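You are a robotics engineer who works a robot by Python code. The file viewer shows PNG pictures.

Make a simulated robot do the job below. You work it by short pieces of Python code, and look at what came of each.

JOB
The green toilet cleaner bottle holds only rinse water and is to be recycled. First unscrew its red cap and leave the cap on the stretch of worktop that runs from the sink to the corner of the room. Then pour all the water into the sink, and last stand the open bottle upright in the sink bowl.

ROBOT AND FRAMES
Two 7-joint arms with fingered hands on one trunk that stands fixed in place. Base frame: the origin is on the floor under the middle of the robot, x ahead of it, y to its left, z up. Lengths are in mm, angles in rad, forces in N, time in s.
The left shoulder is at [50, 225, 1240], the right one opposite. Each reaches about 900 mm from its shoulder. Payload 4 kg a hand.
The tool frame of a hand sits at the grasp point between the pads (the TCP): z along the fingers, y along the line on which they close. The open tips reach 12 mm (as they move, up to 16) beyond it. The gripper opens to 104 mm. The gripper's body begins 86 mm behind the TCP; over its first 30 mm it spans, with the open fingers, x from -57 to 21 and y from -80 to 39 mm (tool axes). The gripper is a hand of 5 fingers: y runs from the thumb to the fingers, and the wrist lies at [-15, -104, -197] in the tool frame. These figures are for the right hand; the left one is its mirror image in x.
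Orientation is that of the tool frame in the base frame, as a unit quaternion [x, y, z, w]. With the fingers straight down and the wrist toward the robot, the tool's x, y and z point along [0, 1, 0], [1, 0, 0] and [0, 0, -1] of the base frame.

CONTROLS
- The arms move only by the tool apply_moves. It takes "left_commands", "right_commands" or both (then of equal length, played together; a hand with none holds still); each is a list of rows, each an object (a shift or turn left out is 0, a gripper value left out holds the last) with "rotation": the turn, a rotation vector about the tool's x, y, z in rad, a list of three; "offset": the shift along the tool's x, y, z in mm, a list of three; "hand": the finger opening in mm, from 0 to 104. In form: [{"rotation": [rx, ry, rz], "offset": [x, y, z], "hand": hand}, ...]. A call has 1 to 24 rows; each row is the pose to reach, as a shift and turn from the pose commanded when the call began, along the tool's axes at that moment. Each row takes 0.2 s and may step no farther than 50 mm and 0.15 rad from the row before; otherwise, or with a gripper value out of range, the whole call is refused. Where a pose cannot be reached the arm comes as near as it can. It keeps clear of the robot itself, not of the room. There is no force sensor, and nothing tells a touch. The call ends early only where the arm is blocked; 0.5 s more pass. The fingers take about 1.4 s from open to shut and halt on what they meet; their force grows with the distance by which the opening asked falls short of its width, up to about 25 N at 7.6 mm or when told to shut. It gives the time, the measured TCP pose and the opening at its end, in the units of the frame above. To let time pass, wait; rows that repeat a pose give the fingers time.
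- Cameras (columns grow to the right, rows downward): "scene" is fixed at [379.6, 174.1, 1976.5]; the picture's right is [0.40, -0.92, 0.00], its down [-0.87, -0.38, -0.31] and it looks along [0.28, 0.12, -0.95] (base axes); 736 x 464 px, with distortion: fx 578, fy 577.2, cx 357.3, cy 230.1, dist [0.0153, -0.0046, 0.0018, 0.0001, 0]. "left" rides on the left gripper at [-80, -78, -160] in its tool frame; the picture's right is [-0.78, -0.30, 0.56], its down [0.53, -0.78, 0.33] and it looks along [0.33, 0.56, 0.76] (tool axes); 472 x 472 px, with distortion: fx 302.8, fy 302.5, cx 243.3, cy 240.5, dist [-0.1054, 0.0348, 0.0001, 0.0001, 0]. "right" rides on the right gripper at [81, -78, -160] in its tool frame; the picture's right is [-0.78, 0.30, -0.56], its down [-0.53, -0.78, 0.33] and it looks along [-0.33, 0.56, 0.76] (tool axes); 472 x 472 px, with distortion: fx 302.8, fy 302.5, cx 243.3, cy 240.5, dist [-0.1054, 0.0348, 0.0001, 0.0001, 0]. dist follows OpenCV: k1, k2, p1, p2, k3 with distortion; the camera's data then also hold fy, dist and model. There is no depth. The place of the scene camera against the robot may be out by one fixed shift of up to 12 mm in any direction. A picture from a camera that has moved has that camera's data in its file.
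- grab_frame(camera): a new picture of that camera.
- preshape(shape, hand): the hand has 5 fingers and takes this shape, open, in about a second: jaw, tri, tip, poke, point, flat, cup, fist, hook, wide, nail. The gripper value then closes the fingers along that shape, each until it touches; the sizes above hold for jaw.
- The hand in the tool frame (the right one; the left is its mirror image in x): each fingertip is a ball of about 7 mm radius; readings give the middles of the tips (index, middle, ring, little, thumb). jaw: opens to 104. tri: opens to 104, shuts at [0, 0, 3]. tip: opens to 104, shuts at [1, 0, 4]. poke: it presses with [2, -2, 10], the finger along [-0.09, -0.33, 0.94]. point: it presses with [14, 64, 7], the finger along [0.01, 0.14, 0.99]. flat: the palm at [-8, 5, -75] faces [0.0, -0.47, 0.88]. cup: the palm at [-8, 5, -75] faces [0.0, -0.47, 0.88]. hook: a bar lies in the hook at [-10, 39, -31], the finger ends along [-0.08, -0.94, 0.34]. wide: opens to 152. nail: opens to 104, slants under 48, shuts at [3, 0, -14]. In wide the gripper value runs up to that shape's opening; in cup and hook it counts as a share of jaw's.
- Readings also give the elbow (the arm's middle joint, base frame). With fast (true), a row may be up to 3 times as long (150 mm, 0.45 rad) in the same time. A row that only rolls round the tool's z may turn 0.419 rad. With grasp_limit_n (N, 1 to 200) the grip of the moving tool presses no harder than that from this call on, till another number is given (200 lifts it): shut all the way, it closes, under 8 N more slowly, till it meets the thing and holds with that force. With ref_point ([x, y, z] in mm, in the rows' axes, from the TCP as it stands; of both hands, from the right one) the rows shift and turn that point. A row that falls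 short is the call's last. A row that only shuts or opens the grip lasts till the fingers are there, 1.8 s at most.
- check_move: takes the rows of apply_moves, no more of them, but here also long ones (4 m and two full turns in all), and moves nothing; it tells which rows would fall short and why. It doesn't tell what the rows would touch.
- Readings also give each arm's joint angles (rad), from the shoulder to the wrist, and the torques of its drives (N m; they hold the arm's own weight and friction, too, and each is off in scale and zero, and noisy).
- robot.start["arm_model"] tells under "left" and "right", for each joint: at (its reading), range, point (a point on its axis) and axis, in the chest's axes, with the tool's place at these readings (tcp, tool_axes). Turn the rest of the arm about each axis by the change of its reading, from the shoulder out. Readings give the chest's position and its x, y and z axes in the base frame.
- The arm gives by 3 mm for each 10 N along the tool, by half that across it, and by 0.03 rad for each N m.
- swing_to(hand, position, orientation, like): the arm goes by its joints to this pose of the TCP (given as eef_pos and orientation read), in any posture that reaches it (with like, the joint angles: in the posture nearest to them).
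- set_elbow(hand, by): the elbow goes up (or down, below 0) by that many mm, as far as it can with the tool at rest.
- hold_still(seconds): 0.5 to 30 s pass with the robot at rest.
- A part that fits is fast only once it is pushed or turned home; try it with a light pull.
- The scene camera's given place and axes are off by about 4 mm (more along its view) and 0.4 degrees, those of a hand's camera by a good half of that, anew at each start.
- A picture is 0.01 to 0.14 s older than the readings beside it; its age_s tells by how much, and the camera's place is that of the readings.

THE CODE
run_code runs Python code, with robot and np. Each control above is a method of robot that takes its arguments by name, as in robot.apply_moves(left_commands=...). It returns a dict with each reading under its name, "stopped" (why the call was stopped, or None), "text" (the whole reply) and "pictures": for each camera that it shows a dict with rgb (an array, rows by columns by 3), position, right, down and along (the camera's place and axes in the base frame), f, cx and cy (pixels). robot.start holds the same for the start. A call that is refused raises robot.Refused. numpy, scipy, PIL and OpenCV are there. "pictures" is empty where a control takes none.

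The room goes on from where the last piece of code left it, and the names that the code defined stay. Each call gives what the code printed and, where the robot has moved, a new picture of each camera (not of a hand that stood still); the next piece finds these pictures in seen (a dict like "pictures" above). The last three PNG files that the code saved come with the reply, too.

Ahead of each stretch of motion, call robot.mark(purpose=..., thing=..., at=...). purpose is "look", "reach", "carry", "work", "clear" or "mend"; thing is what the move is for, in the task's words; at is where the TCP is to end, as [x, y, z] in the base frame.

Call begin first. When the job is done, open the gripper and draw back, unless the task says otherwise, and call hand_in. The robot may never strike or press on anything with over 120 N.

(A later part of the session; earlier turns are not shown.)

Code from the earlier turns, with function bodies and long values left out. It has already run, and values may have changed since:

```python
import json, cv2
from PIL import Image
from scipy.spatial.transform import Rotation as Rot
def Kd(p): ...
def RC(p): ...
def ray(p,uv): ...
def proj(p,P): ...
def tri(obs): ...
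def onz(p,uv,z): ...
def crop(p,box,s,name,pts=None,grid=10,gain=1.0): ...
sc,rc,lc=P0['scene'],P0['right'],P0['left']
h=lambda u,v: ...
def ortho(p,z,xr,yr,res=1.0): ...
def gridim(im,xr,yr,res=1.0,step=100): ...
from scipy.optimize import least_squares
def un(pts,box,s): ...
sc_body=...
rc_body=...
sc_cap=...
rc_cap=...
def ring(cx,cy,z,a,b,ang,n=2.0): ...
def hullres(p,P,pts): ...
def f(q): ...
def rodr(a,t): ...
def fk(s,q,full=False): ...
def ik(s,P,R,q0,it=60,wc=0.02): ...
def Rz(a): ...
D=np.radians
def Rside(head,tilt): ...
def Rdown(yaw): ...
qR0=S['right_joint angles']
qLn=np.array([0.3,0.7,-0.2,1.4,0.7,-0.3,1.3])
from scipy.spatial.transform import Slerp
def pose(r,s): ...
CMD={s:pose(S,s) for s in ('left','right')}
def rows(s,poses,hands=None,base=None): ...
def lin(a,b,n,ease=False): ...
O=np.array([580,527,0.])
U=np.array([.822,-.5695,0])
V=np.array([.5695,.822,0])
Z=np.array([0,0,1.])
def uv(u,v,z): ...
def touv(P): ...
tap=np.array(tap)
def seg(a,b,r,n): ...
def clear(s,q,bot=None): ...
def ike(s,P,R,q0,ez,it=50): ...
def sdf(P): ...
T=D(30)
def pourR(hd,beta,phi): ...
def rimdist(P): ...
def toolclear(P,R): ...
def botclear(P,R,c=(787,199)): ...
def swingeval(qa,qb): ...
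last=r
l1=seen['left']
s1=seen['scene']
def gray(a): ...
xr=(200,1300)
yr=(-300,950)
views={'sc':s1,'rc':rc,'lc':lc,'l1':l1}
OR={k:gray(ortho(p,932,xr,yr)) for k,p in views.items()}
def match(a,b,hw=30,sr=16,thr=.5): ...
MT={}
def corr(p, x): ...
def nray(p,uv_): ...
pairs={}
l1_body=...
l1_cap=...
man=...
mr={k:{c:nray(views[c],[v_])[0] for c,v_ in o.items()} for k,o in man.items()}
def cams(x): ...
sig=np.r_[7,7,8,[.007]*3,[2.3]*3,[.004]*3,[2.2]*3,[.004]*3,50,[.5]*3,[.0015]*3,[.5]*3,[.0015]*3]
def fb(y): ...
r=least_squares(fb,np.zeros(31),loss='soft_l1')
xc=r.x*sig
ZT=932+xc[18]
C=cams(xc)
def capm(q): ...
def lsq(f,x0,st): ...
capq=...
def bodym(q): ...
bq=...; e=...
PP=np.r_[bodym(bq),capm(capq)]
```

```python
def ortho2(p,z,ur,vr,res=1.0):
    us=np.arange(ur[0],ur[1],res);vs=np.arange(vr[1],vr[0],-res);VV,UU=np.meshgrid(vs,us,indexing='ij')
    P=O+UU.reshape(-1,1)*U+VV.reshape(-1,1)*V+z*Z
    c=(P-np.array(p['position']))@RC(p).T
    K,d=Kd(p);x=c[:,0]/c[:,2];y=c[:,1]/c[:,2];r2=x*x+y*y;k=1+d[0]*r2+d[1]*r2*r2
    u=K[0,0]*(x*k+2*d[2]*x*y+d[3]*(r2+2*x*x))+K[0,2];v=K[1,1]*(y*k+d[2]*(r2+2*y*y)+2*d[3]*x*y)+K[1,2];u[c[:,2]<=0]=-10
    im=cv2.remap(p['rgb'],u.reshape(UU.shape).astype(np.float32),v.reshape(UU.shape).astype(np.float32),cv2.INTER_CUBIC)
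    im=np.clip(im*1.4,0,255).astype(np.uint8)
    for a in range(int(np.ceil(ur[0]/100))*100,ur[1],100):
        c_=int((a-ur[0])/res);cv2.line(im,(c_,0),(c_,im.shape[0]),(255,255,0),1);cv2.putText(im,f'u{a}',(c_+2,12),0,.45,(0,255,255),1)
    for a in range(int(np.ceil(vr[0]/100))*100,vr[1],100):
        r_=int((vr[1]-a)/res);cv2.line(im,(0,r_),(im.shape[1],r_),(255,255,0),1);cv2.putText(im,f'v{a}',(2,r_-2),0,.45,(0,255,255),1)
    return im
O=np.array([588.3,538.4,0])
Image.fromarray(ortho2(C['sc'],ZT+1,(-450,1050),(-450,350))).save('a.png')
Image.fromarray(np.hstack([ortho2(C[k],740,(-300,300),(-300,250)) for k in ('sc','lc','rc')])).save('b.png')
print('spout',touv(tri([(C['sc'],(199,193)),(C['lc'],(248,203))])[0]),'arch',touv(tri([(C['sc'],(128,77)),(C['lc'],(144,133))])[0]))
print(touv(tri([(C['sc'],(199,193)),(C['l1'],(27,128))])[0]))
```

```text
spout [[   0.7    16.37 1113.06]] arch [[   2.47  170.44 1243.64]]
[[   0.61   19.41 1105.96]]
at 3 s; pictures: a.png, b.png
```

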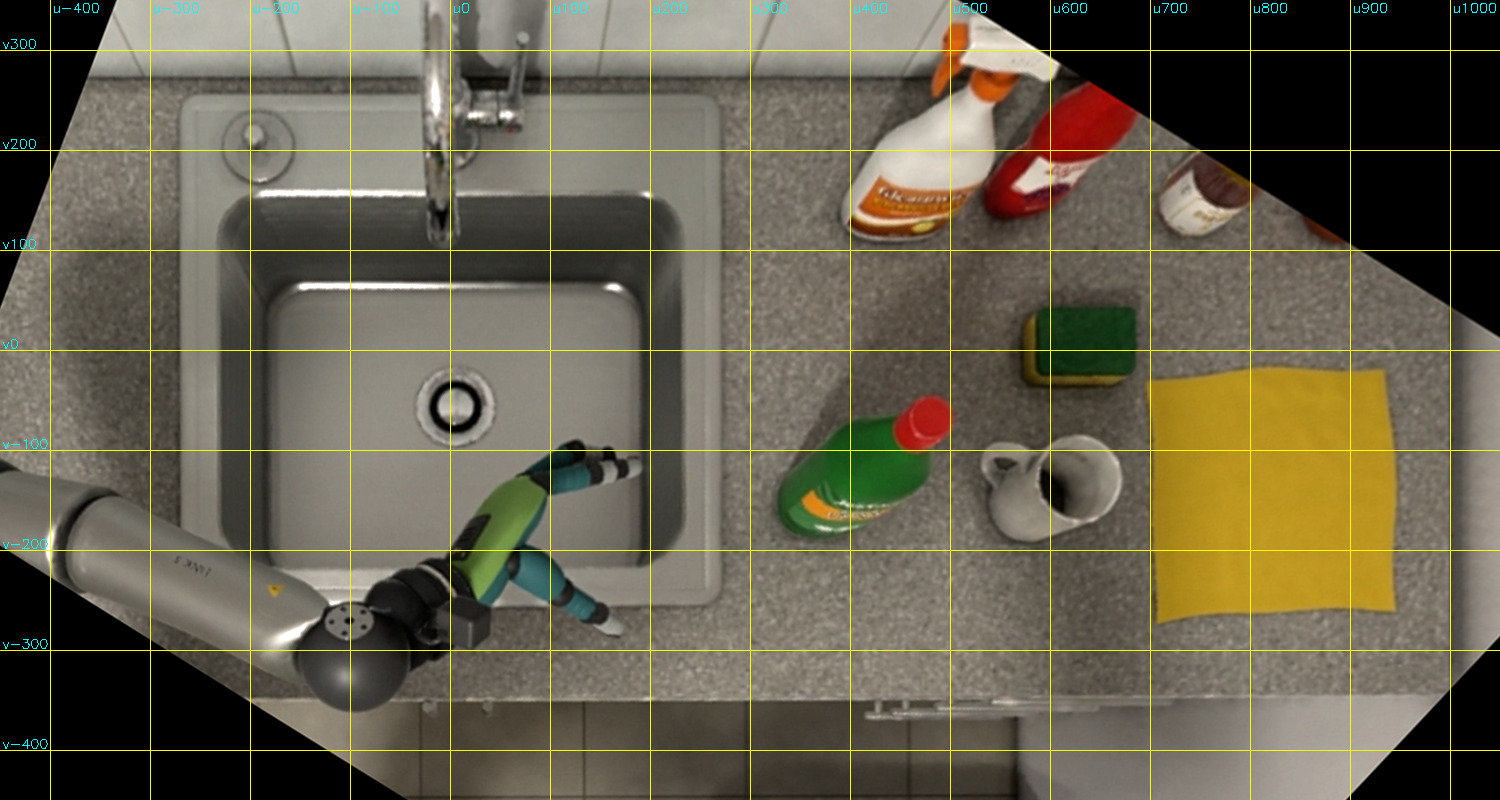

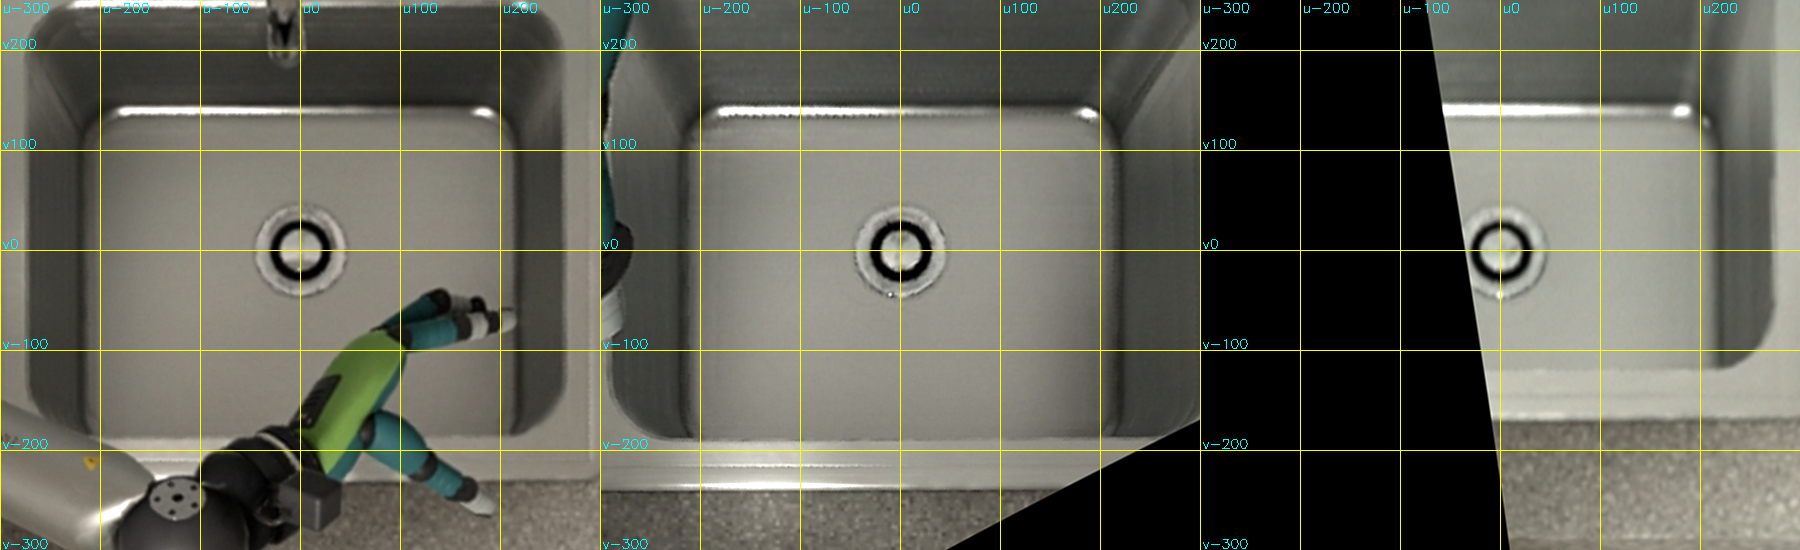

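```python
def sdf(P):
    Q=touv(P);u,v,z=Q.T
    hor=np.maximum(rimdist(P),-350-v);hz=z-(ZT+4)
    d=np.where((hor>0)&(hz>0),np.hypot(hor,hz),np.maximum(hor,hz))
    d=np.where(v>-350,np.minimum(d,z-738),d);d=np.minimum(d,270-v)
    dt=np.linalg.norm(np.atleast_2d(P)[:,None]-tap[None],axis=2).min(1)-16
    return d,dt
def rimdist(P):
    Q=touv(P);u,v,z=Q.T
    dx=np.abs(u-1)-(231-45);dy=np.abs(v+31)-(185-45)
    return -(np.hypot(np.maximum(dx,0),np.maximum(dy,0))+np.minimum(np.maximum(dx,dy),0)-45)
tap=np.array([uv(0,17,z) for z in (1118,1140,1160)]+[uv(0,110-93*np.cos(a),1180+93*np.sin(a)) for a in np.linspace(0,np.pi,15)]+[uv(0,203,z) for z in range(1160,900,-20)]+[uv(u,203,975) for u in (20,40,60)]+[uv(66,208,z) for z in (1000,1030,1060)])
from scipy.interpolate import CubicSpline,PchipInterpolator
from scipy.spatial.transform import RotationSpline
def path(keys,n=None,step=36,astep=.11,ease=.6):
    Ps=np.array([k[0] for k in keys],float);Rs=Rot.from_matrix([k[1] for k in keys])
    L=np.maximum(np.linalg.norm(np.diff(Ps,axis=0),axis=1)/step,(Rs[1:]*Rs[:-1].inv()).magnitude()/astep)+1e-6
    s=np.r_[0,np.cumsum(L)];n=n or max(2,int(np.ceil(s[-1]*1.05)))
    u=np.arange(1,n+1)/n;u=((1-ease)*u+ease*u*u*(3-2*u))*s[-1]
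    Pi=PchipInterpolator(s,Ps)(u);Ri=(RotationSpline(s,Rs) if len(keys)>2 else Slerp(s,Rs))(np.minimum(u,s[-1]))
    return [(Pi[i],Ri[i].as_matrix()) for i in range(n)]
def brief(r,sides=('left','right')):
    print('t',r['time_s'],'stopped',r['stopped'])
    for s in sides:print(s,r[s+'_eef_pos'],r[s+'_orientation'],'w',r[s+'_grip_width'],'\n  q',r[s+'_joint angles'],'tq',r[s+'_joint torques'],'elbow',r[s+'_elbow'],'\n  tips',r[s+'_fingertips'])
    ex=[l for l in r['text'].split('\n') if not l.startswith(('left_','right_','time_s','chest'))]
    if ex:print(ex)
def mk(L=None,R=None,hl=None,hr=None):
    kw={}
    if L is not None:kw['left_commands']=rows('left',L,hl)
    if R is not None:kw['right_commands']=rows('right',R,hr)
    return kw
def chk(L=None,R=None,hl=None,hr=None):
    t=robot.check_move(**mk(L,R,hl,hr))['text'];print(t);return 'fall short' not in t.replace('no row would fall short','')
def go(L=None,R=None,hl=None,hr=None,**k):
    global last
    r=robot.apply_moves(**mk(L,R,hl,hr),**k);last=r
    for s,X in (('left',L),('right',R)):
        if X is None:continue
        p,Rm=pose(r,s);e=np.linalg.norm(p-X[-1][0])
        CMD[s]=X[-1]
        if r['stopped'] or e>8:print('!!',s,'off by',e)
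    brief(r,[s for s,X in (('left',L),('right',R)) if X is not None]);return r
hd=D(-38);d=np.array([np.cos(hd),np.sin(hd),0]);Rg=Rside(hd,T);GH=140
Pg=np.array([805.2,201.3,ZT+GH])+5*d;Ppre=Pg-95*d+15*Z
Lp=path([CMD['left'],(np.array([650,272,1112.]),Rg),(Ppre,Rg)])
print(Ppre,len(Lp),min(botclear(p,R,(805,201)) for p,R in Lp))
chk(Lp+[(Pg,Rg)])
```

```text
[ 734.28  256.71 1062.26] 7 42.624207248362495
every row is in reach
left fingertips at the last pose, as now bent (base frame): [[849.0, 240.0, 1051.0], [844.0, 246.0, 1036.0], [835.0, 254.0, 1023.0], [814.0, 266.0, 1019.0], [774.0, 151.0, 1046.0]]
at 3 s; pictures: scene
```

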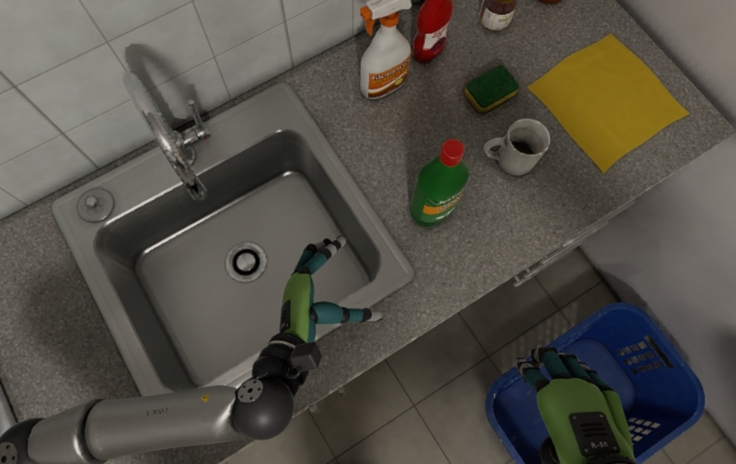

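```python
robot.mark(purpose='reach',thing='green toilet cleaner bottle',at=Pg.round().tolist())
r=go(Lp)
```

```text
t 4.4 stopped None
left [735.0, 256.7, 1063.9] [0.282, 0.818, -0.162, 0.474] w 103.7 
  q [0.92, 0.808, -0.899, 1.649, 0.295, -0.909, 2.173] tq [14.3, 6.27, 9.11, 2.51, -0.71, 0.52, -0.12] elbow [261.2, 467.8, 1098.5] 
  tips [[-5.3, 57.9, 3.0], [10.8, 59.2, 3.5], [27.6, 59.6, -0.1], [42.7, 56.5, -19.1], [0.5, -59.0, 2.0]]
["left joints allow a turn about the tool's z of: [6.283, -2.618]"]
at 4 s; pictures: scene, left
```

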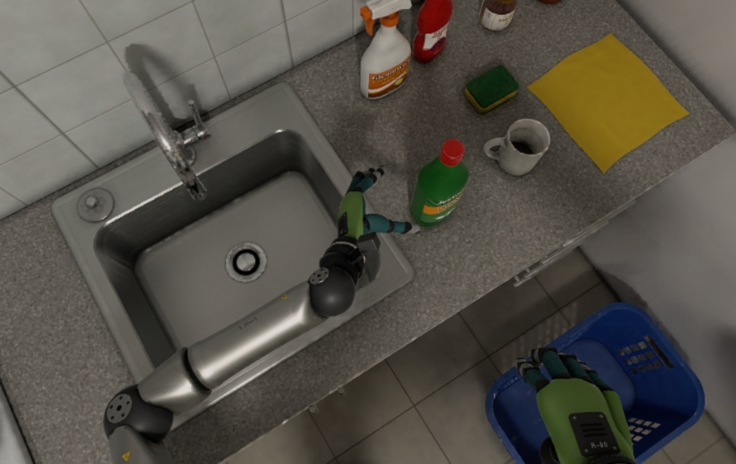

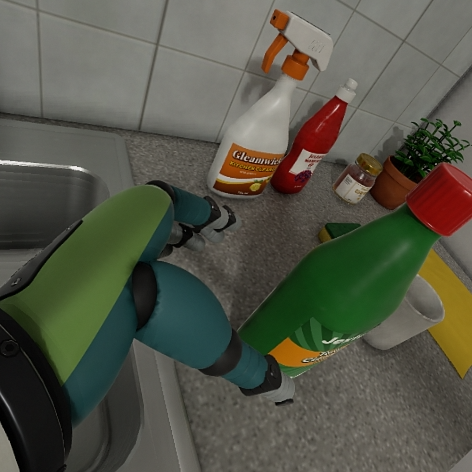

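```python
l2=seen['left'];s2=seen['scene'];r2=last
c2=corr(l2,xc[12:18])
tipsW=lambda r,s:pose(r,s)[0]+np.array(r[s+'_fingertips'])@pose(r,s)[1].T
crop(l2,(200,150,472,410),4,'a.png',gain=1.5,pts=np.r_[proj(c2,PP),proj(c2,tipsW(last,'left'))])
crop(s2,(330,150,450,260),8,'b.png',gain=1.4,pts=proj(C['sc'],tipsW(last,'left')))
```

```text
at 4 s; pictures: a.png, b.png
```

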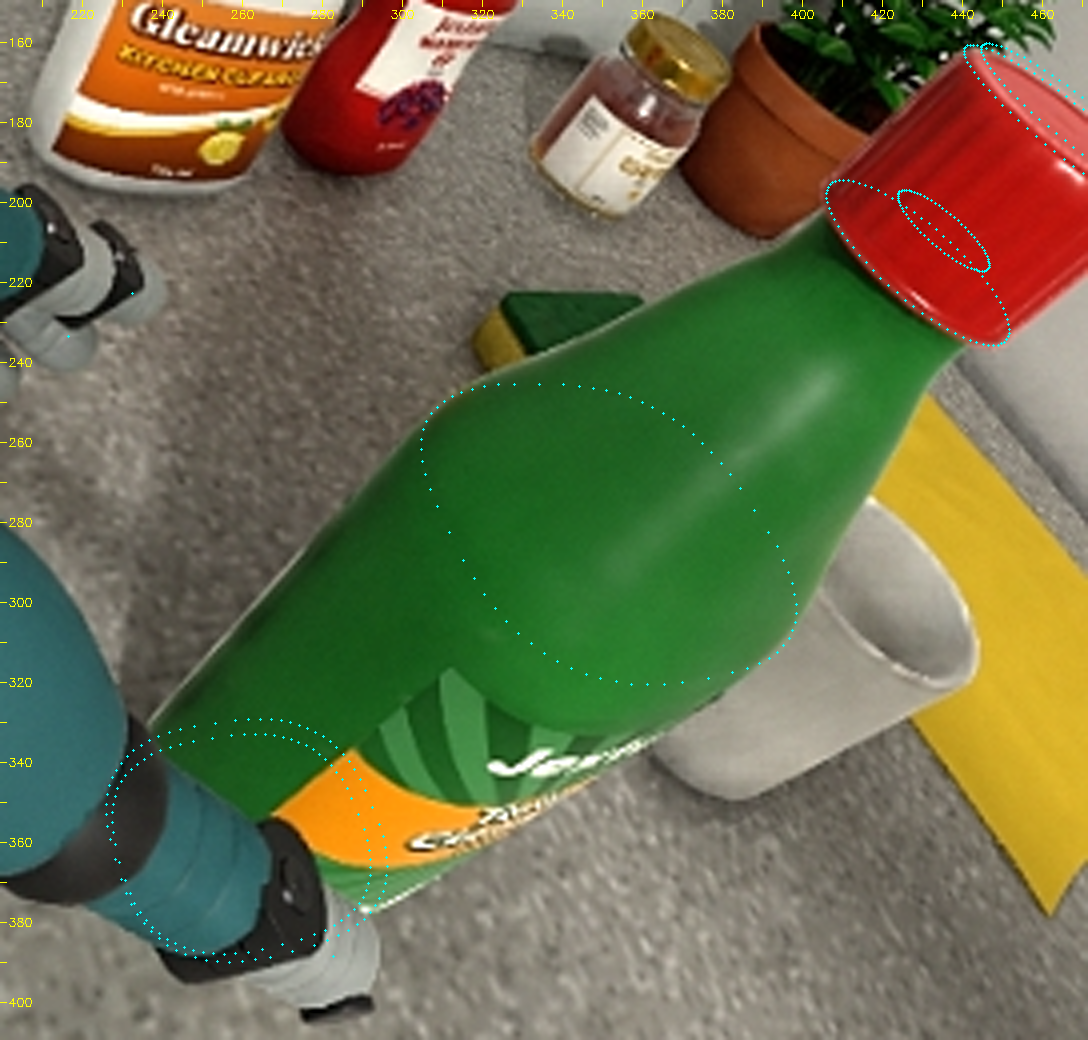

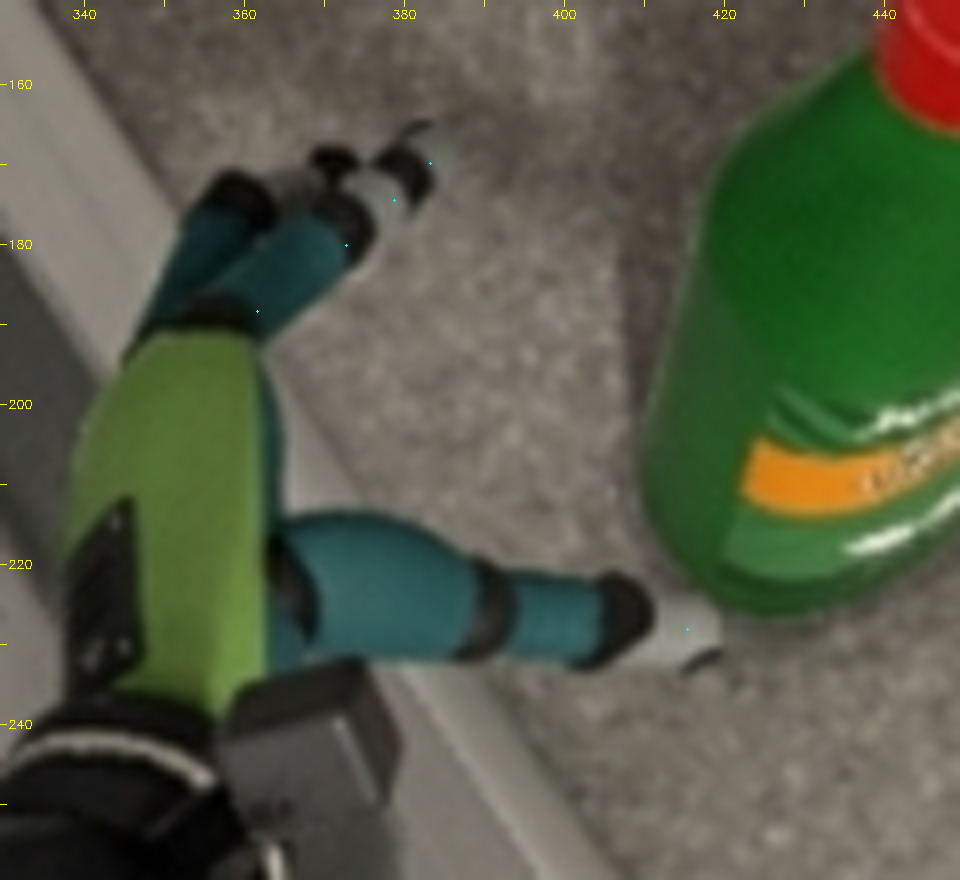

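```python
Pg2=Pg-np.array([.7,0,1.5])
Lp=path([CMD['left'],(Pg2,Rg)],n=5)
r=go(Lp+[Lp[-1],Lp[-1]],hl=[104,104,104,100,96,94,0])
l3=None
```

```text
t 6.9 stopped None
left [809.0, 198.2, 1046.2] [0.281, 0.819, -0.163, 0.474] w 89.3 
  q [1.025, 0.538, -0.948, 1.309, 0.218, -0.84, 2.14] tq [17.46, 2.77, 7.32, 3.02, -0.64, 0.61, -0.13] elbow [323.5, 392.2, 1087.6] 
  tips [[-6.2, 56.4, 3.8], [10.4, 42.8, 4.1], [27.1, 41.9, 0.2], [43.8, 49.5, -14.9], [0.7, -54.2, 2.5]]
["left joints allow a turn about the tool's z of: [2.269, -1.92]"]
at 7 s; pictures: scene, left
```

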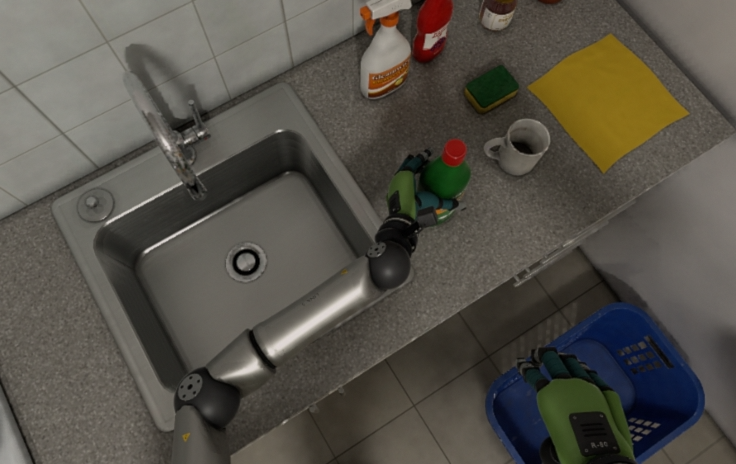

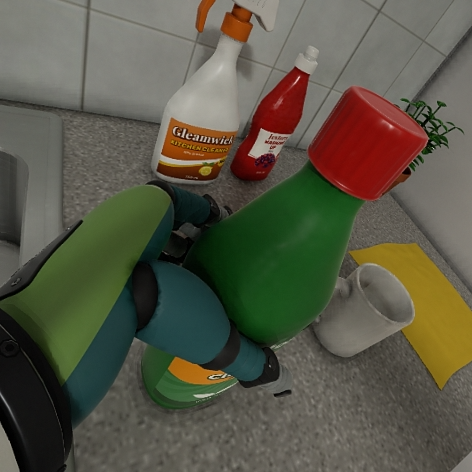

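```python
l3=seen['left'];s3=seen['scene'];r3=last
c3=corr(l3,xc[12:18])
crop(l3,(100,70,440,430),3,'a.png',gain=1.6,pts=np.r_[proj(c3,PP),proj(c3,tipsW(last,'left'))])
crop(s3,(370,125,490,245),8,'b.png',gain=1.5,pts=np.r_[proj(C['sc'],tipsW(last,'left')),proj(C['sc'],PP)])
```

```text
at 7 s; pictures: a.png, b.png
```

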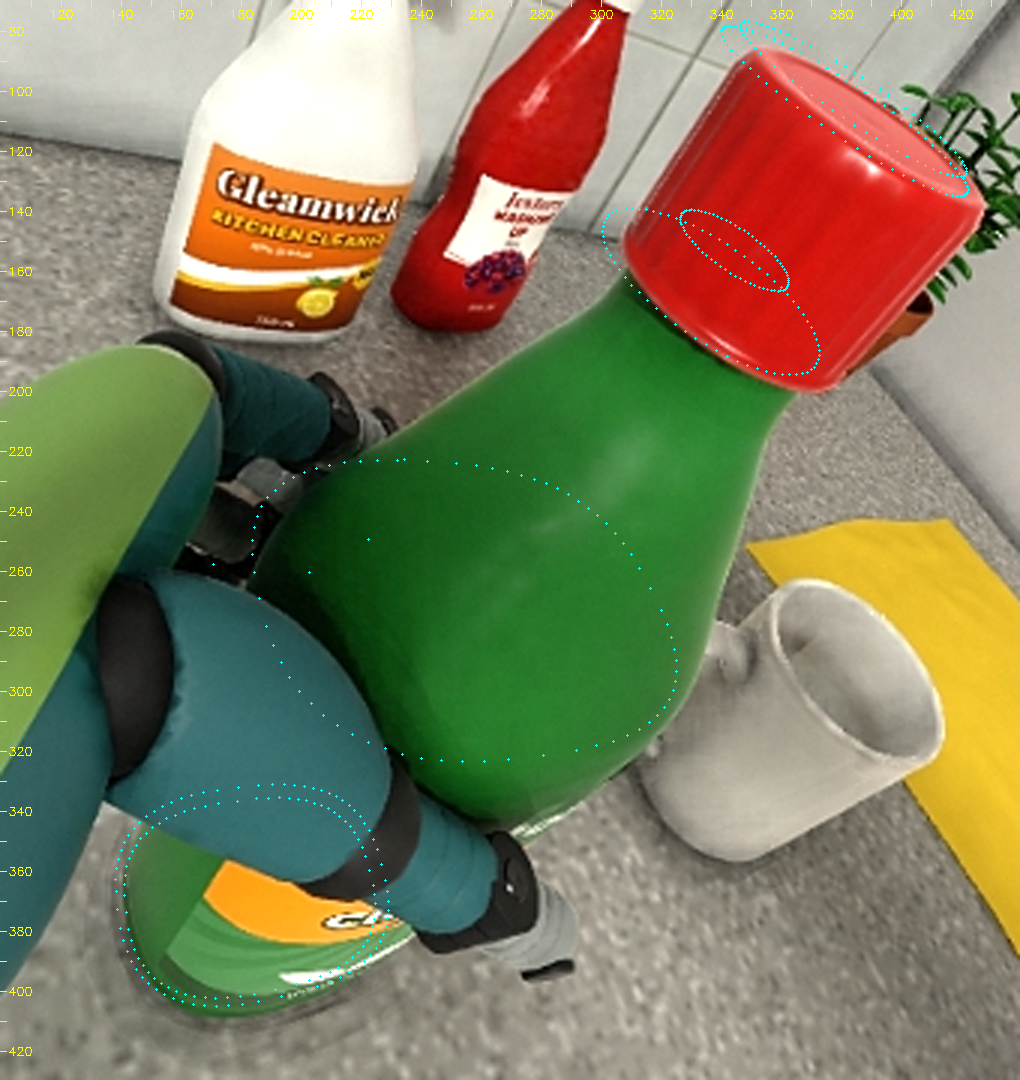

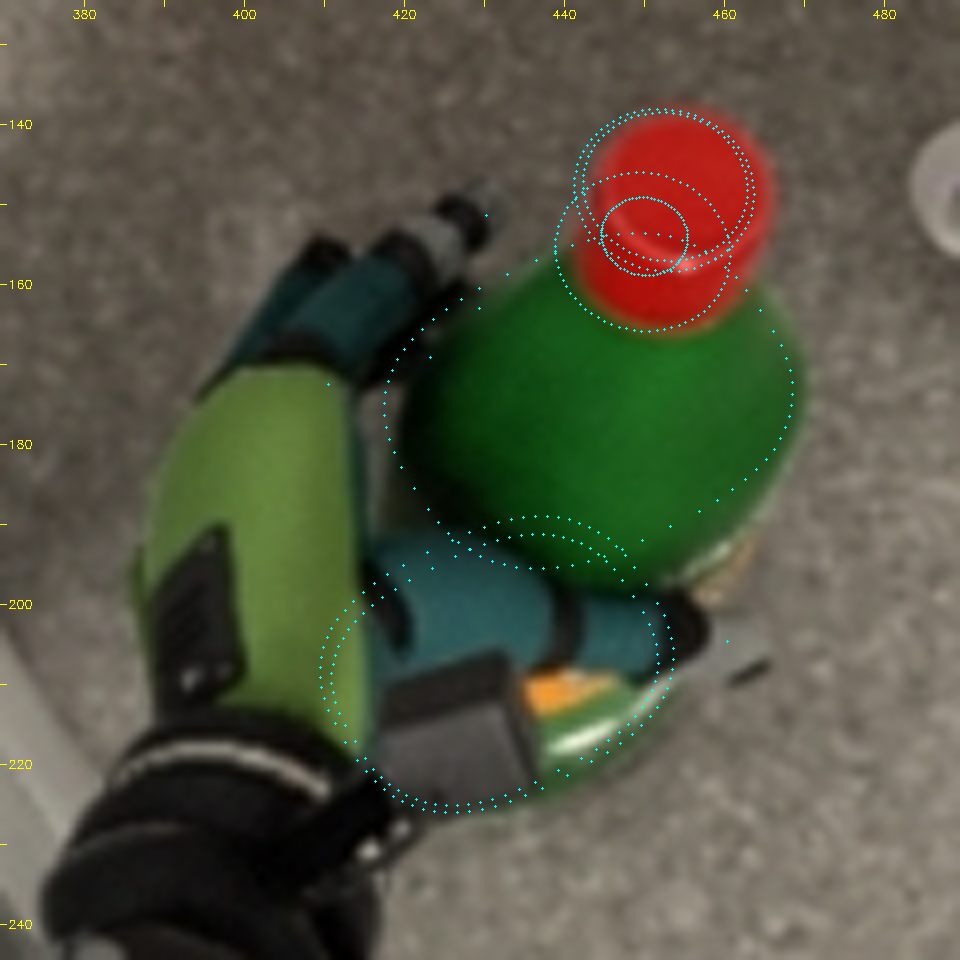

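```python
def warp(p,P,shape,gain=1.6):
    c=(P-np.array(p['position']))@RC(p).T
    K,d=Kd(p);x=c[:,0]/c[:,2];y=c[:,1]/c[:,2];r2=x*x+y*y;k=1+d[0]*r2+d[1]*r2*r2
    u=K[0,0]*(x*k+2*d[2]*x*y+d[3]*(r2+2*x*x))+K[0,2];v=K[1,1]*(y*k+d[2]*(r2+2*y*y)+2*d[3]*x*y)+K[1,2];u[c[:,2]<=0]=-10
    im=cv2.remap(p['rgb'],u.reshape(shape).astype(np.float32),v.reshape(shape).astype(np.float32),cv2.INTER_CUBIC)
    return np.clip(im*gain,0,255).astype(np.uint8)
def toolplane(p,r,s,x0,k=4):
    P,R=pose(r,s);ys=np.arange(90,-90,-1/k);zs=np.arange(60,-140,-1/k);ZZ,YY=np.meshgrid(zs,ys,indexing='ij')
    im=warp(p,P+np.c_[np.full(ZZ.size,x0),YY.ravel(),ZZ.ravel()]@R.T,ZZ.shape)
    for y in range(-80,90,20):
        c=int((90-y)*k);cv2.line(im,(c,0),(c,im.shape[0]),(200,200,0),1);cv2.putText(im,f'{y}',(c+2,12),0,.45,(0,255,255),1)
    for z in range(-120,60,20):
        c=int((60-z)*k);cv2.line(im,(0,c),(im.shape[1],c),(200,200,0),1);cv2.putText(im,f'{z}',(2,c-2),0,.45,(0,255,255),1)
    return im
Image.fromarray(np.hstack([toolplane(corr(s2,xc[:6]),r2,'left',-3),toolplane(corr(s3,xc[:6]),r3,'left',-3)])).save('a.png')
Image.fromarray(np.hstack([toolplane(c2,r2,'left',-3),toolplane(c3,r3,'left',-3)])).save('b.png')
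```

```text
at 7 s; pictures: a.png, b.png
```

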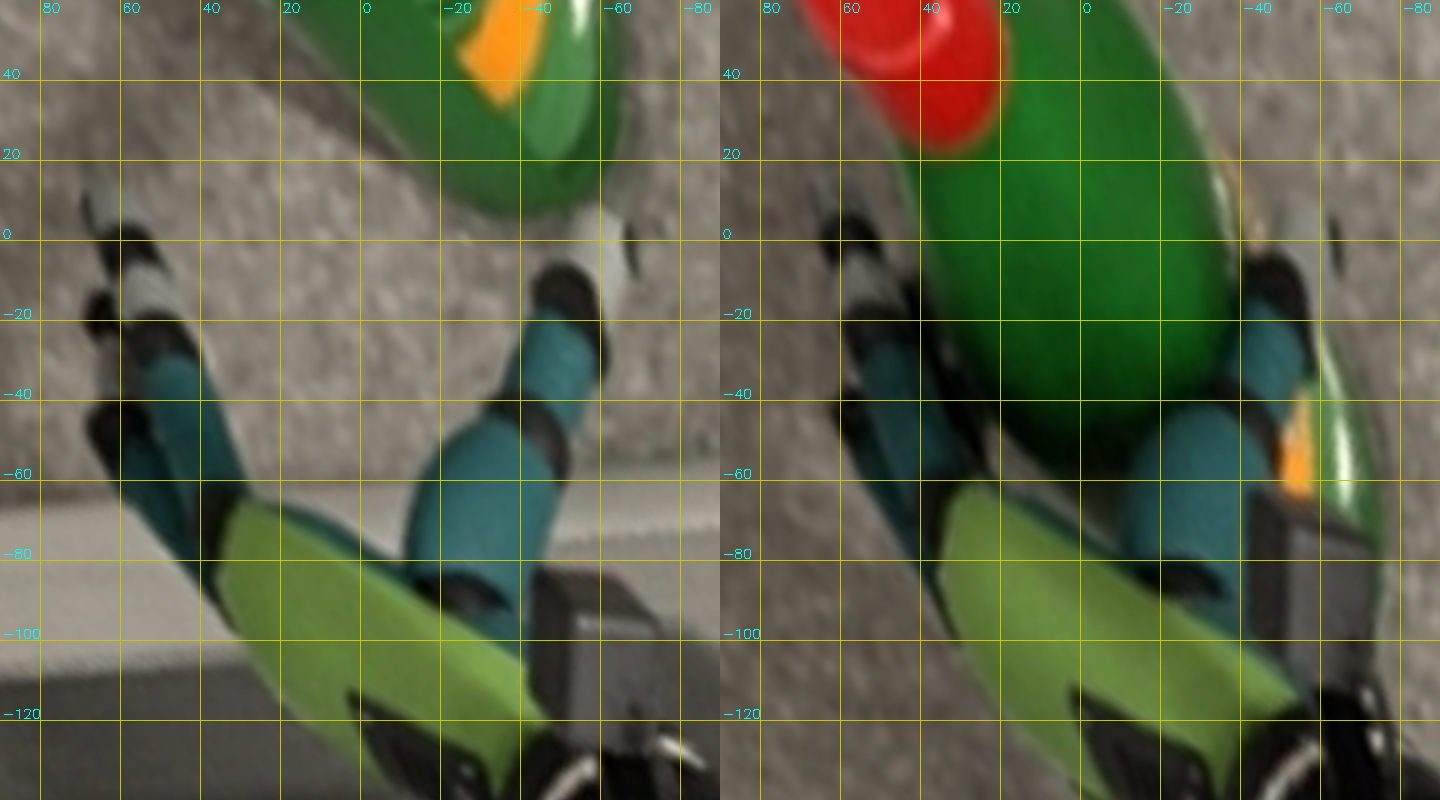

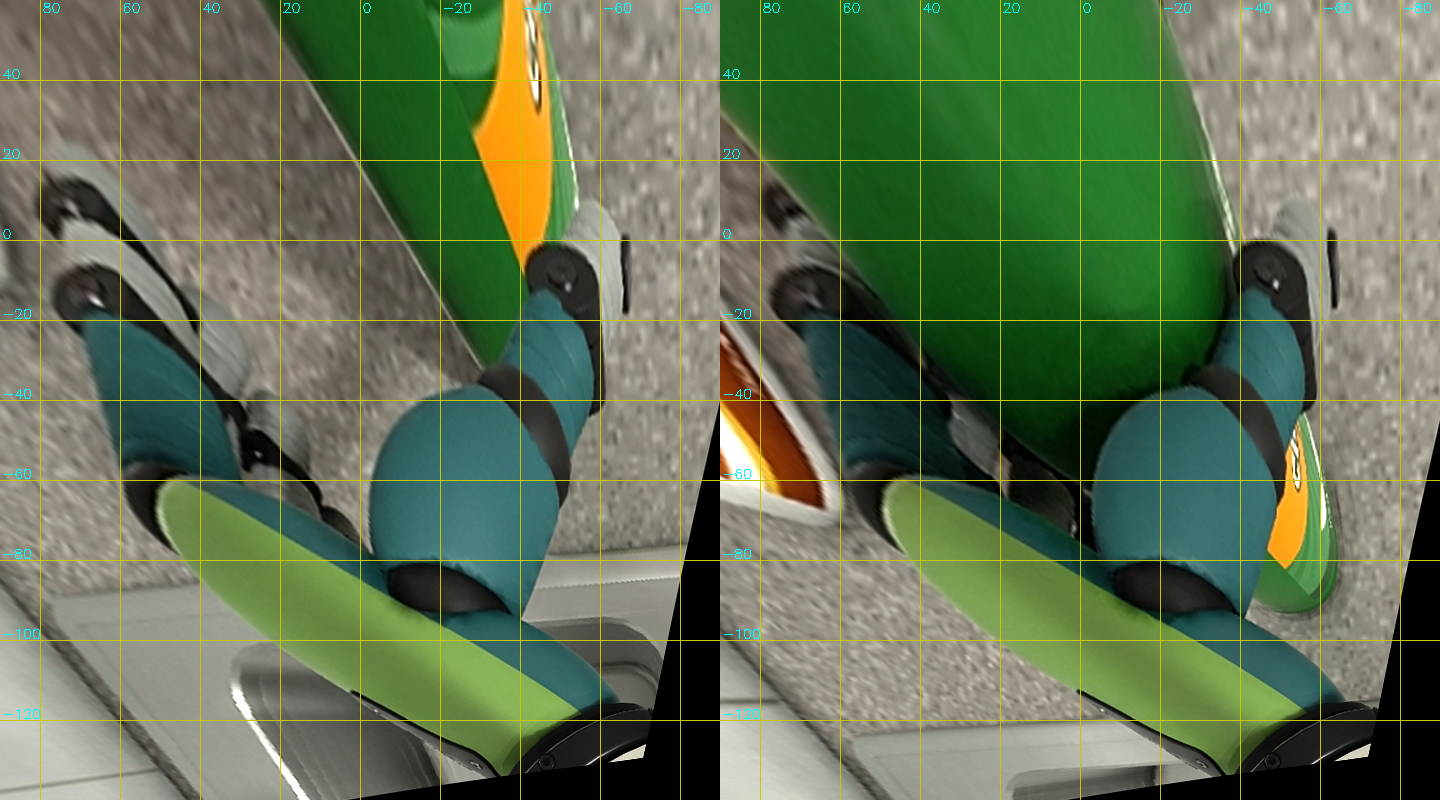

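```python
l3_cap=un([(762,48),(830,75),(920,135),(975,185),(986,212),(920,290),(840,385),(812,393),(740,368),(660,312),(625,262),(623,240),(680,148),(742,58)],(100,70),3)
l3_body=un([(625,275),(560,328),(480,385),(400,432),(330,472),(285,515),(257,565),(128,840),(126,890),(150,965),(200,1012),(260,1015),(330,985),(410,935),(560,825),(630,765),(690,685),(715,610),(745,490),(768,432)],(100,70),3)
s3_cap=un([(675,105),(735,118),(770,160),(777,200),(760,270),(725,320),(670,337),(610,322),(575,275),(572,240),(592,160),(625,118)],(370,125),8)
s3_body=un([(565,255),(500,290),(440,335),(408,385),(400,430),(440,812),(500,808),(570,785),(650,722),(760,550),(795,460),(807,385),(795,335),(755,280)],(370,125),8)
cs=corr(s3,xc[:6])
def place(M,x,c0):
    R=Rot.from_rotvec([x[3],x[4],x[5]]).as_matrix();return (M-c0)@R.T+c0+x[:3]
B0=np.array([bq[0],bq[1],ZT]);MB=bodym(bq);MC=capm(capq)
f=lambda x:np.r_[np.array(hullres(c3,place(MC,x,B0),l3_cap))*.5,hullres(cs,place(MC,x,B0),s3_cap),np.array(hullres(c3,place(MB,x,B0),l3_body[3:-2]))*.5,hullres(cs,place(MB,x,B0),s3_body),x[2]*2]
x,e=lsq(f,np.zeros(6),[1,1,1,.005,.005,.02]);print(x[:3],np.degrees(x[3:]),e);xb=x
Bnow=place(np.array([B0+[0,0,135]]),x,B0)[0];print(Bnow,'rel d,y',(Bnow-pose(last,'left')[0])@d,(Bnow-pose(last,'left')[0])@Rg[:,1])
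for gh in (140,128):
  for (u,v,h_) in ((130,-40,-35),(135,-10,-35),(135,-40,-45),(135,0,-25)):
    dd=np.array([np.cos(D(h_)),np.sin(D(h_)),0])
    q,e1,e2=ike('left',uv(u,v,738+gh)-10*dd,Rside(D(h_),T),qLn,1060);print(gh,u,v,h_,q.round(1),round(e1),clear('left',q))
```

```text
[ 1.04 -3.49 -1.02] [ 0.03  0.11 -0.66] 0.6062916029904238
[ 806.66  197.98 1041.25] rel d,y -1.7062530221581176 -1.6158121270012231
140 130 -40 -35 [ 0.4  1.  -0.7  1.4 -0.  -0.3  2.4] 0 {'hand': (47, 160), 'cam': (101, 119), 'arm': (35, 164)}
140 135 -10 -35 [ 0.5  1.  -0.7  1.3  0.1 -0.3  2.3] 0 {'hand': (73, 133), 'cam': (129, 94), 'arm': (48, 143)}
140 135 -40 -45 [ 0.5  1.  -0.7  1.3  0.8 -0.1  1.6] 0 {'hand': (77, 146), 'cam': (125, 100), 'arm': (49, 144)}
140 135 0 -25 [ 0.5  0.9 -0.8  1.3 -0.1 -0.5  2.6] 0 {'hand': (55, 132), 'cam': (117, 104), 'arm': (39, 152)}
128 130 -40 -35 [ 0.4  1.  -0.8  1.4 -0.1 -0.3  2.5] 0 {'hand': (41, 164), 'cam': (97, 125), 'arm': (27, 172)}
128 135 -10 -35 [ 0.5  1.  -0.8  1.3 -0.  -0.3  2.4] 0 {'hand': (68, 137), 'cam': (126, 101), 'arm': (41, 152)}
128 135 -40 -45 [ 0.5  1.  -0.7  1.3  0.7 -0.1  1.6] 0 {'hand': (72, 157), 'cam': (122, 106), 'arm': (42, 153)}
128 135 0 -25 [ 0.6  0.9 -0.9  1.3 -0.2 -0.5  2.7] 0 {'hand': (49, 137), 'cam': (113, 111), 'arm': (32, 161)}
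at 7 s; pictures: none, as the robot has not moved
```

```python
GH=129;hd=D(-38.5);d=np.array([np.cos(hd),np.sin(hd),0]);Rg=Rside(hd,T)
Pg=np.array([806.6,198.2,ZT+GH])-11*d
err=pose(last,'left')[0]-CMD['left'][0];print(err)
robot.mark(purpose='mend',thing='green toilet cleaner bottle',at=Pg.round().tolist())
tg=(Pg-np.array([.5,0,.7]),Rg)
Lp=[CMD['left']]+lin(CMD['left'],tg,2)+[tg,tg]
r=go(Lp,hl=[102,102,98,96,0])
l4=None
```

```text
[ 0.56 -0.02  0.44]
t 14.7 stopped None
left [798.5, 203.8, 1036.0] [0.286, 0.817, -0.165, 0.472] w 65.6 
  q [0.99, 0.571, -0.941, 1.354, 0.211, -0.831, 2.149] tq [16.73, 3.6, 7.53, 2.88, -0.64, 0.62, -0.16] elbow [312.6, 400.2, 1082.0] 
  tips [[-6.5, 40.8, 4.4], [10.3, 39.7, 4.7], [27.3, 38.1, 0.3], [42.6, 40.2, -12.4], [0.0, -38.9, 3.1]]
["left joints allow a turn about the tool's z of: [2.269, -2.094]"]
at 15 s; pictures: scene, left
```

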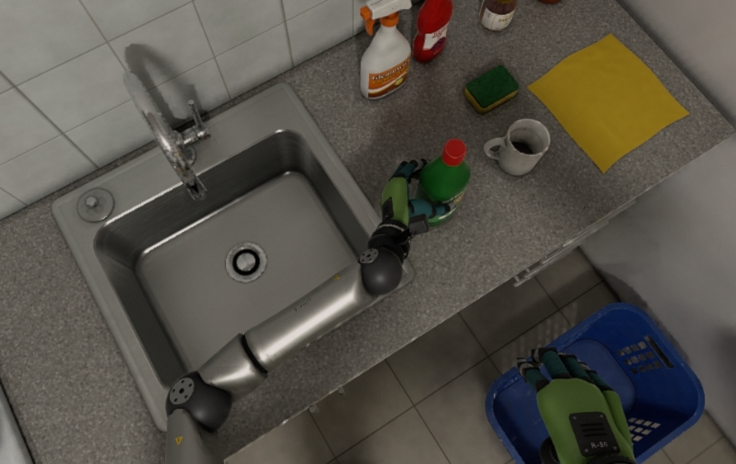

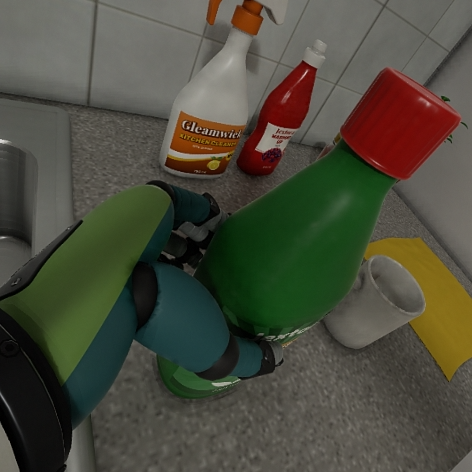

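```python
l4=seen['left'];s4=seen['scene'];r4=last;c4=corr(l4,xc[12:18]);cs=corr(s4,xc[:6])
def outline(p,kind,seed,up=4,step=12):
    a=cv2.resize(p['rgb'],None,fx=up,fy=up,interpolation=cv2.INTER_CUBIC).astype(float)+1
    R_,G_,B_=a[...,0],a[...,1],a[...,2]
    m=(R_>2.1*G_)&(R_>1.9*B_)&(R_>45)&(G_-B_<.16*R_) if kind=='red' else (G_>1.45*R_)&(G_>1.35*B_)
    m=cv2.morphologyEx(m.astype(np.uint8),cv2.MORPH_OPEN,np.ones((5,5),np.uint8))
    n,lab=cv2.connectedComponents(m);k=lab[int(seed[1]*up),int(seed[0]*up)]
    cn=max(cv2.findContours((lab==k).astype(np.uint8),cv2.RETR_EXTERNAL,cv2.CHAIN_APPROX_NONE)[0],key=len)[:,0]
    return (cn[::step]+.5)/up-.5
oc=outline(l4,'red',(400,125))
crop(l4,(150,50,472,420),3,'a.png',gain=1.6,pts=np.r_[oc,proj(c4,place(PP,xb,B0))])
```

```text
at 15 s; pictures: a.png
```

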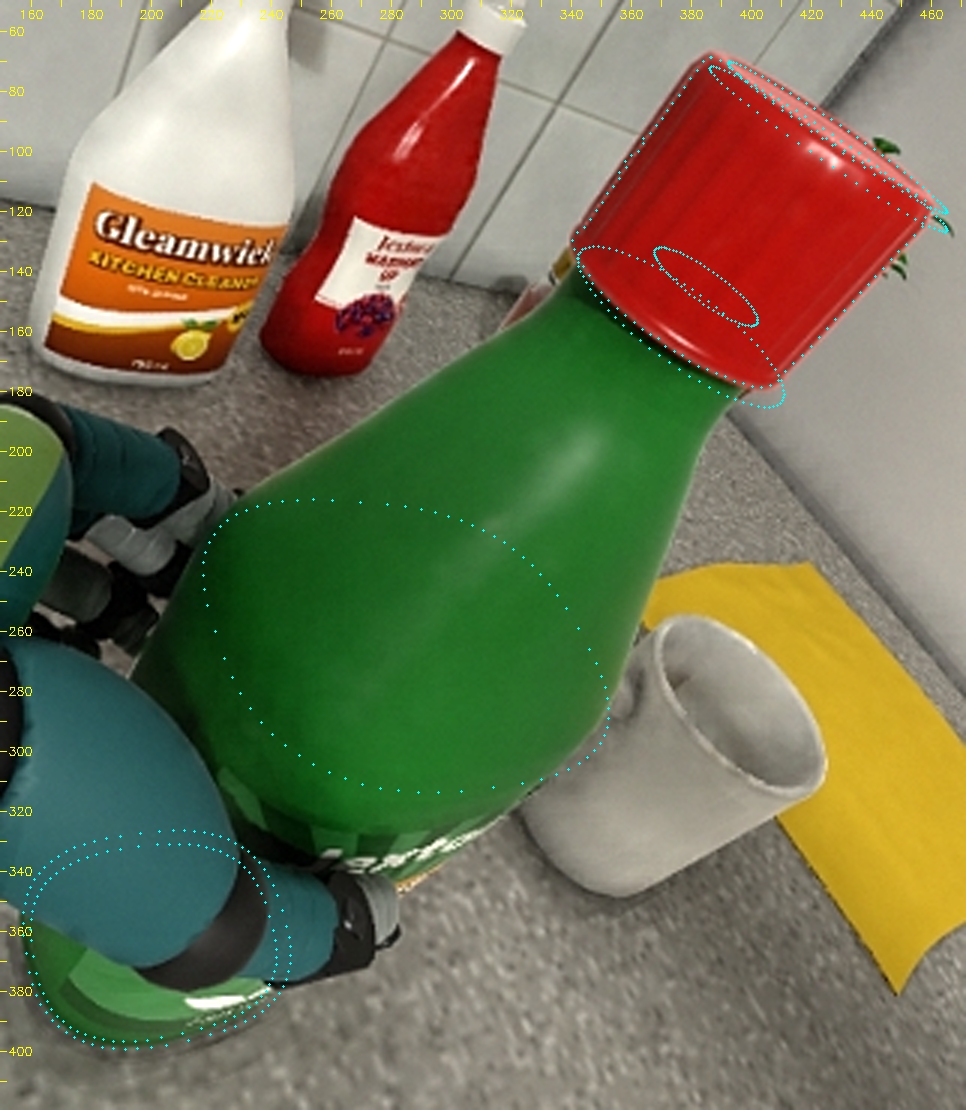

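```python
l4_cap=un([(712,50),(760,70),(850,128),(915,182),(938,215),(870,288),(785,378),(760,388),(700,365),(620,310),(575,260),(570,238),(630,152),(693,62)],(150,50),3)
f=lambda x:np.r_[np.array(hullres(c4,place(MC,x,B0),l4_cap))*.5,hullres(cs,place(MC,x,B0),s3_cap),x[2]*.5,x[3:5]*200,(x[5]+.011)*100]
x4,e=lsq(f,xb,[1,1,1,.005,.005,.02]);print(x4,e)
PL,RL=pose(r4,'left')
capT=RL.T@(place(np.array([[capq[0],capq[1],capq[2]]]),x4,B0)[0]-PL);upT=RL.T@Z;baseT=RL.T@(place(B0[None],x4,B0)[0]-PL)
print('cap top in tool',capT,'up',upT,'base',baseT)
for P in ([520,110,1200],[500,90,1200],[480,70,1200],[500,50,1200],[520,20,1200],[470,30,1200]):
    ok=[]
    for sg in (1,-1):
        q=ik('right',np.array(P,float),Rdown(D(30)),qR0)[0];la=None
        for a in range(30,30+sg*240,sg*10):
            q2,e1,e2=ik('right',np.array(P,float),Rdown(D(a)),q,it=30)
            if e1>1 or e2>.01:break
            la=a;q=q2
        ok.append((la,q.round(1).tolist()))
    print(P,ok)
    for h_ in (-55,-70):
        R=Rside(D(h_),T);q,e,_=ike('left',np.array(P)-R@capT,R,qLn,1070);print('    left',h_,q.round(2),round(e),fk('left',q,True)[2][3].round())
```

```text
[ 1.66 -1.89 -0.35  0.    0.   -0.01] 0.6302999613782235
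cap top in tool [-125.59    1.75  -61.08] up [-0.87  0.   -0.5 ] base [107.2    2.03  72.5 ]
[520, 110, 1200] [(140, [1.7, -0.1, -1.1, 0.8, 2.0, -1.9, -1.3]), (-60, [2.1, -0.3, -1.8, 1.1, 1.7, -2.0, 2.2])]
    left -55 [ 0.65  0.93 -0.9   2.38  0.16 -1.15  2.28] 0 [ 193.  497. 1070.]
    left -70 [ 0.52  0.99 -0.69  2.28  0.51 -0.82  1.9 ] 0 [ 165.  509. 1070.]
[500, 90, 1200] [(150, [1.7, -0.1, -1.1, 0.9, 2.1, -1.9, -1.4]), (-70, [2.2, -0.2, -1.9, 1.1, 1.9, -2.0, 2.4])]
    left -55 [ 0.7   0.91 -1.    2.43  0.1  -1.24  2.35] 0 [ 206.  489. 1070.]
    left -70 [ 0.55  0.98 -0.76  2.35  0.41 -0.88  2.  ] 0 [ 171.  507. 1070.]
[480, 70, 1200] [(150, [1.6, 0.0, -1.2, 1.1, 2.1, -1.9, -1.4]), (-80, [2.2, -0.2, -1.9, 1.2, 2.0, -2.0, 2.6])]
    left -55 [ 0.76  0.86 -1.11  2.47  0.04 -1.34  2.4 ] 2 [ 222.  479. 1070.]
    left -70 [ 0.6   0.96 -0.86  2.41  0.32 -0.95  2.09] 0 [ 181.  502. 1070.]
[500, 50, 1200] [(150, [1.6, 0.0, -1.2, 1.0, 2.1, -2.0, -1.4]), (-80, [2.2, -0.2, -1.9, 1.2, 2.0, -2.0, 2.5])]
    left -55 [ 0.83  0.79 -1.16  2.4   0.05 -1.35  2.41] 0 [ 248.  460. 1070.]
    left -70 [ 0.71  0.89 -0.95  2.34  0.31 -0.97  2.12] 0 [ 210.  487. 1070.]
[520, 20, 1200] [(140, [1.6, 0.1, -1.1, 1.0, 2.1, -1.9, -1.3]), (-80, [2.2, -0.1, -1.9, 1.2, 1.9, -2.0, 2.5])]
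    left -55 [ 0.91  0.69 -1.21  2.31  0.05 -1.38  2.43] 0 [ 277.  431. 1070.]
    left -70 [ 0.82  0.8  -1.05  2.26  0.28 -1.01  2.16] 0 [ 244.  462. 1070.]
[470, 30, 1200] [(160, [1.7, 0.1, -1.2, 1.1, 2.2, -2.0, -1.5]), (-90, [2.3, -0.1, -2.0, 1.3, 2.1, -2.0, 2.7])]
    left -55 [ 0.88  0.73 -1.27  2.47 -0.01 -1.48  2.48] 0 [ 264.  445. 1070.]
    left -70 [ 0.75  0.87 -1.05  2.42  0.21 -1.07  2.21] 0 [ 220.  481. 1070.]
at 15 s; pictures: none, as the robot has not moved
```

```python
CAP=np.array([505,85,1200.])
robot.mark(purpose='reach',thing='red cap',at=(CAP-[0,0,9]).tolist())
r=robot.preshape(shape='tri',hand='right');brief(r,['right'])
Rh=Rside(D(-65),T);Ph=CAP-Rh@capT
p0,R0=CMD['left']
Lp=path([(p0,R0),(p0+[-8,-2,20],R0),(np.array([720,175,Ph[2]+3]),Rside(D(-44),T)),(Ph,Rh)],n=18,ease=.8)
Rp=path([CMD['right'],(np.array([490,55,1285.]),Rdown(D(-22))),(CAP+[0,0,45],Rdown(D(-55)))],n=18,ease=.7)
hr=np.linspace(104,62,18)
chk(Lp,Rp,None,hr)
print([p.round().tolist() for p,_ in Lp])
```

```text
t 15.6 stopped None
right [462.4, 0.5, 1316.2] [0.52, 0.854, 0.0, 0.0] w 102.2 
  q [1.911, 0.426, -1.129, 1.798, 1.489, -1.672, 0.92] tq [15.61, -0.03, 8.77, -2.89, -0.81, 0.4, -0.11] elbow [354.0, -354.5, 1355.9] 
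  tips [[8.1, 58.1, 2.6], [-9.5, 59.3, 4.8], [-25.6, -7.0, -51.0], [-36.1, -8.0, -54.3], [0.0, -58.3, 1.2]]
every row is in reach
left fingertips at the last pose, as now bent (base frame): [[539.0, 105.0, 1064.0], [535.0, 112.0, 1049.0], [528.0, 122.0, 1037.0], [519.0, 137.0, 1030.0], [468.0, 75.0, 1060.0]]
right fingertips at the last pose, as now bent (base frame): [[544.0, 41.0, 1241.0], [531.0, 31.0, 1240.0], [479.0, 76.0, 1295.0], [470.0, 71.0, 1299.0], [471.0, 133.0, 1242.0]]
[[796.0, 205.0, 1043.0], [792.0, 204.0, 1053.0], [784.0, 201.0, 1057.0], [770.0, 196.0, 1060.0], [749.0, 187.0, 1063.0], [726.0, 177.0, 1064.0], [703.0, 168.0, 1064.0], [680.0, 159.0, 1064.0], [656.0, 150.0, 1064.0], [632.0, 141.0, 1063.0], [608.0, 132.0, 1063.0], [585.0, 124.0, 1063.0], [564.0, 116.0, 1063.0], [545.0, 109.0, 1062.0], [528.0, 103.0, 1062.0], [515.0, 99.0, 1061.0], [505.0, 95.0, 1061.0], [499.0, 93.0, 1061.0]]
at 16 s; pictures: scene, left
```

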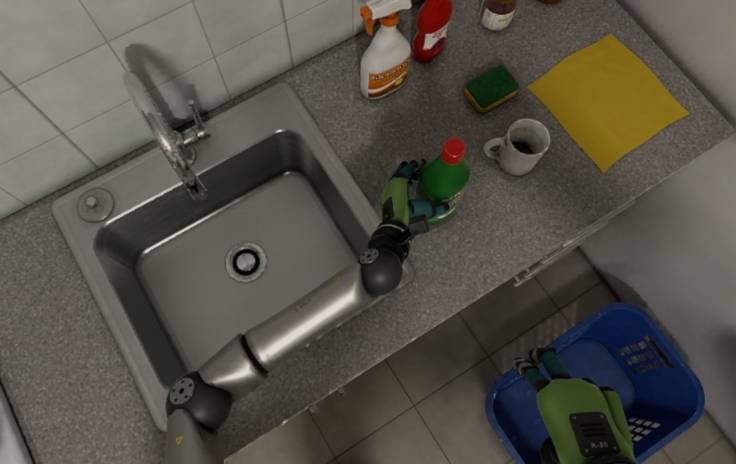

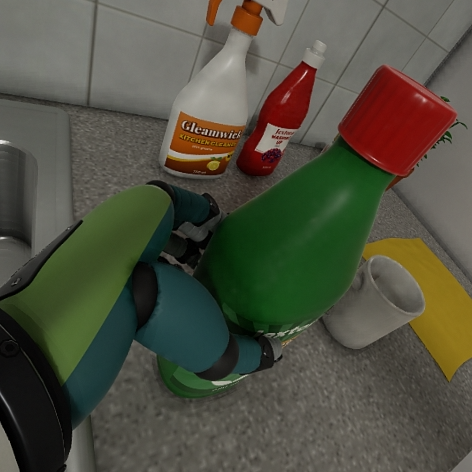

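```python
print(r['left_grip_width'],r['left_fingertips'],r['left_joint torques'])
l4b=seen['left']
robot.mark(purpose='carry',thing='green toilet cleaner bottle',at=Ph.round().tolist())
mid=(np.array([770,195,Ph[2]+1]),Rside(D(-40.5),T))
La=path([(p0,R0),(p0+[-5,-1,17],R0),mid],n=5)
r=go(La)
```

```text
58.1 [[-6.5, 40.8, 4.4], [10.3, 39.7, 4.7], [27.5, 38.6, 0.1], [42.2, 36.1, -11.5], [-0.9, -36.1, 2.9]] [16.23, 3.68, 7.67, 2.59, -0.58, 0.5, -0.1]
t 17.1 stopped None
left [770.9, 194.3, 1061.8] [0.301, 0.813, -0.171, 0.469] w 56.7 
  q [0.993, 0.635, -0.939, 1.501, 0.267, -0.904, 2.133] tq [17.68, 3.41, 9.35, 3.06, -0.74, 0.97, -0.1] elbow [299.7, 421.1, 1089.9] 
  tips [[-4.6, 41.1, 4.7], [10.3, 39.7, 4.7], [28.5, 37.5, -0.3], [42.2, 36.1, -11.5], [0.7, -36.6, 3.2]]
["left joints allow a turn about the tool's z of: [2.793, -2.269]"]
at 17 s; pictures: scene, left
```

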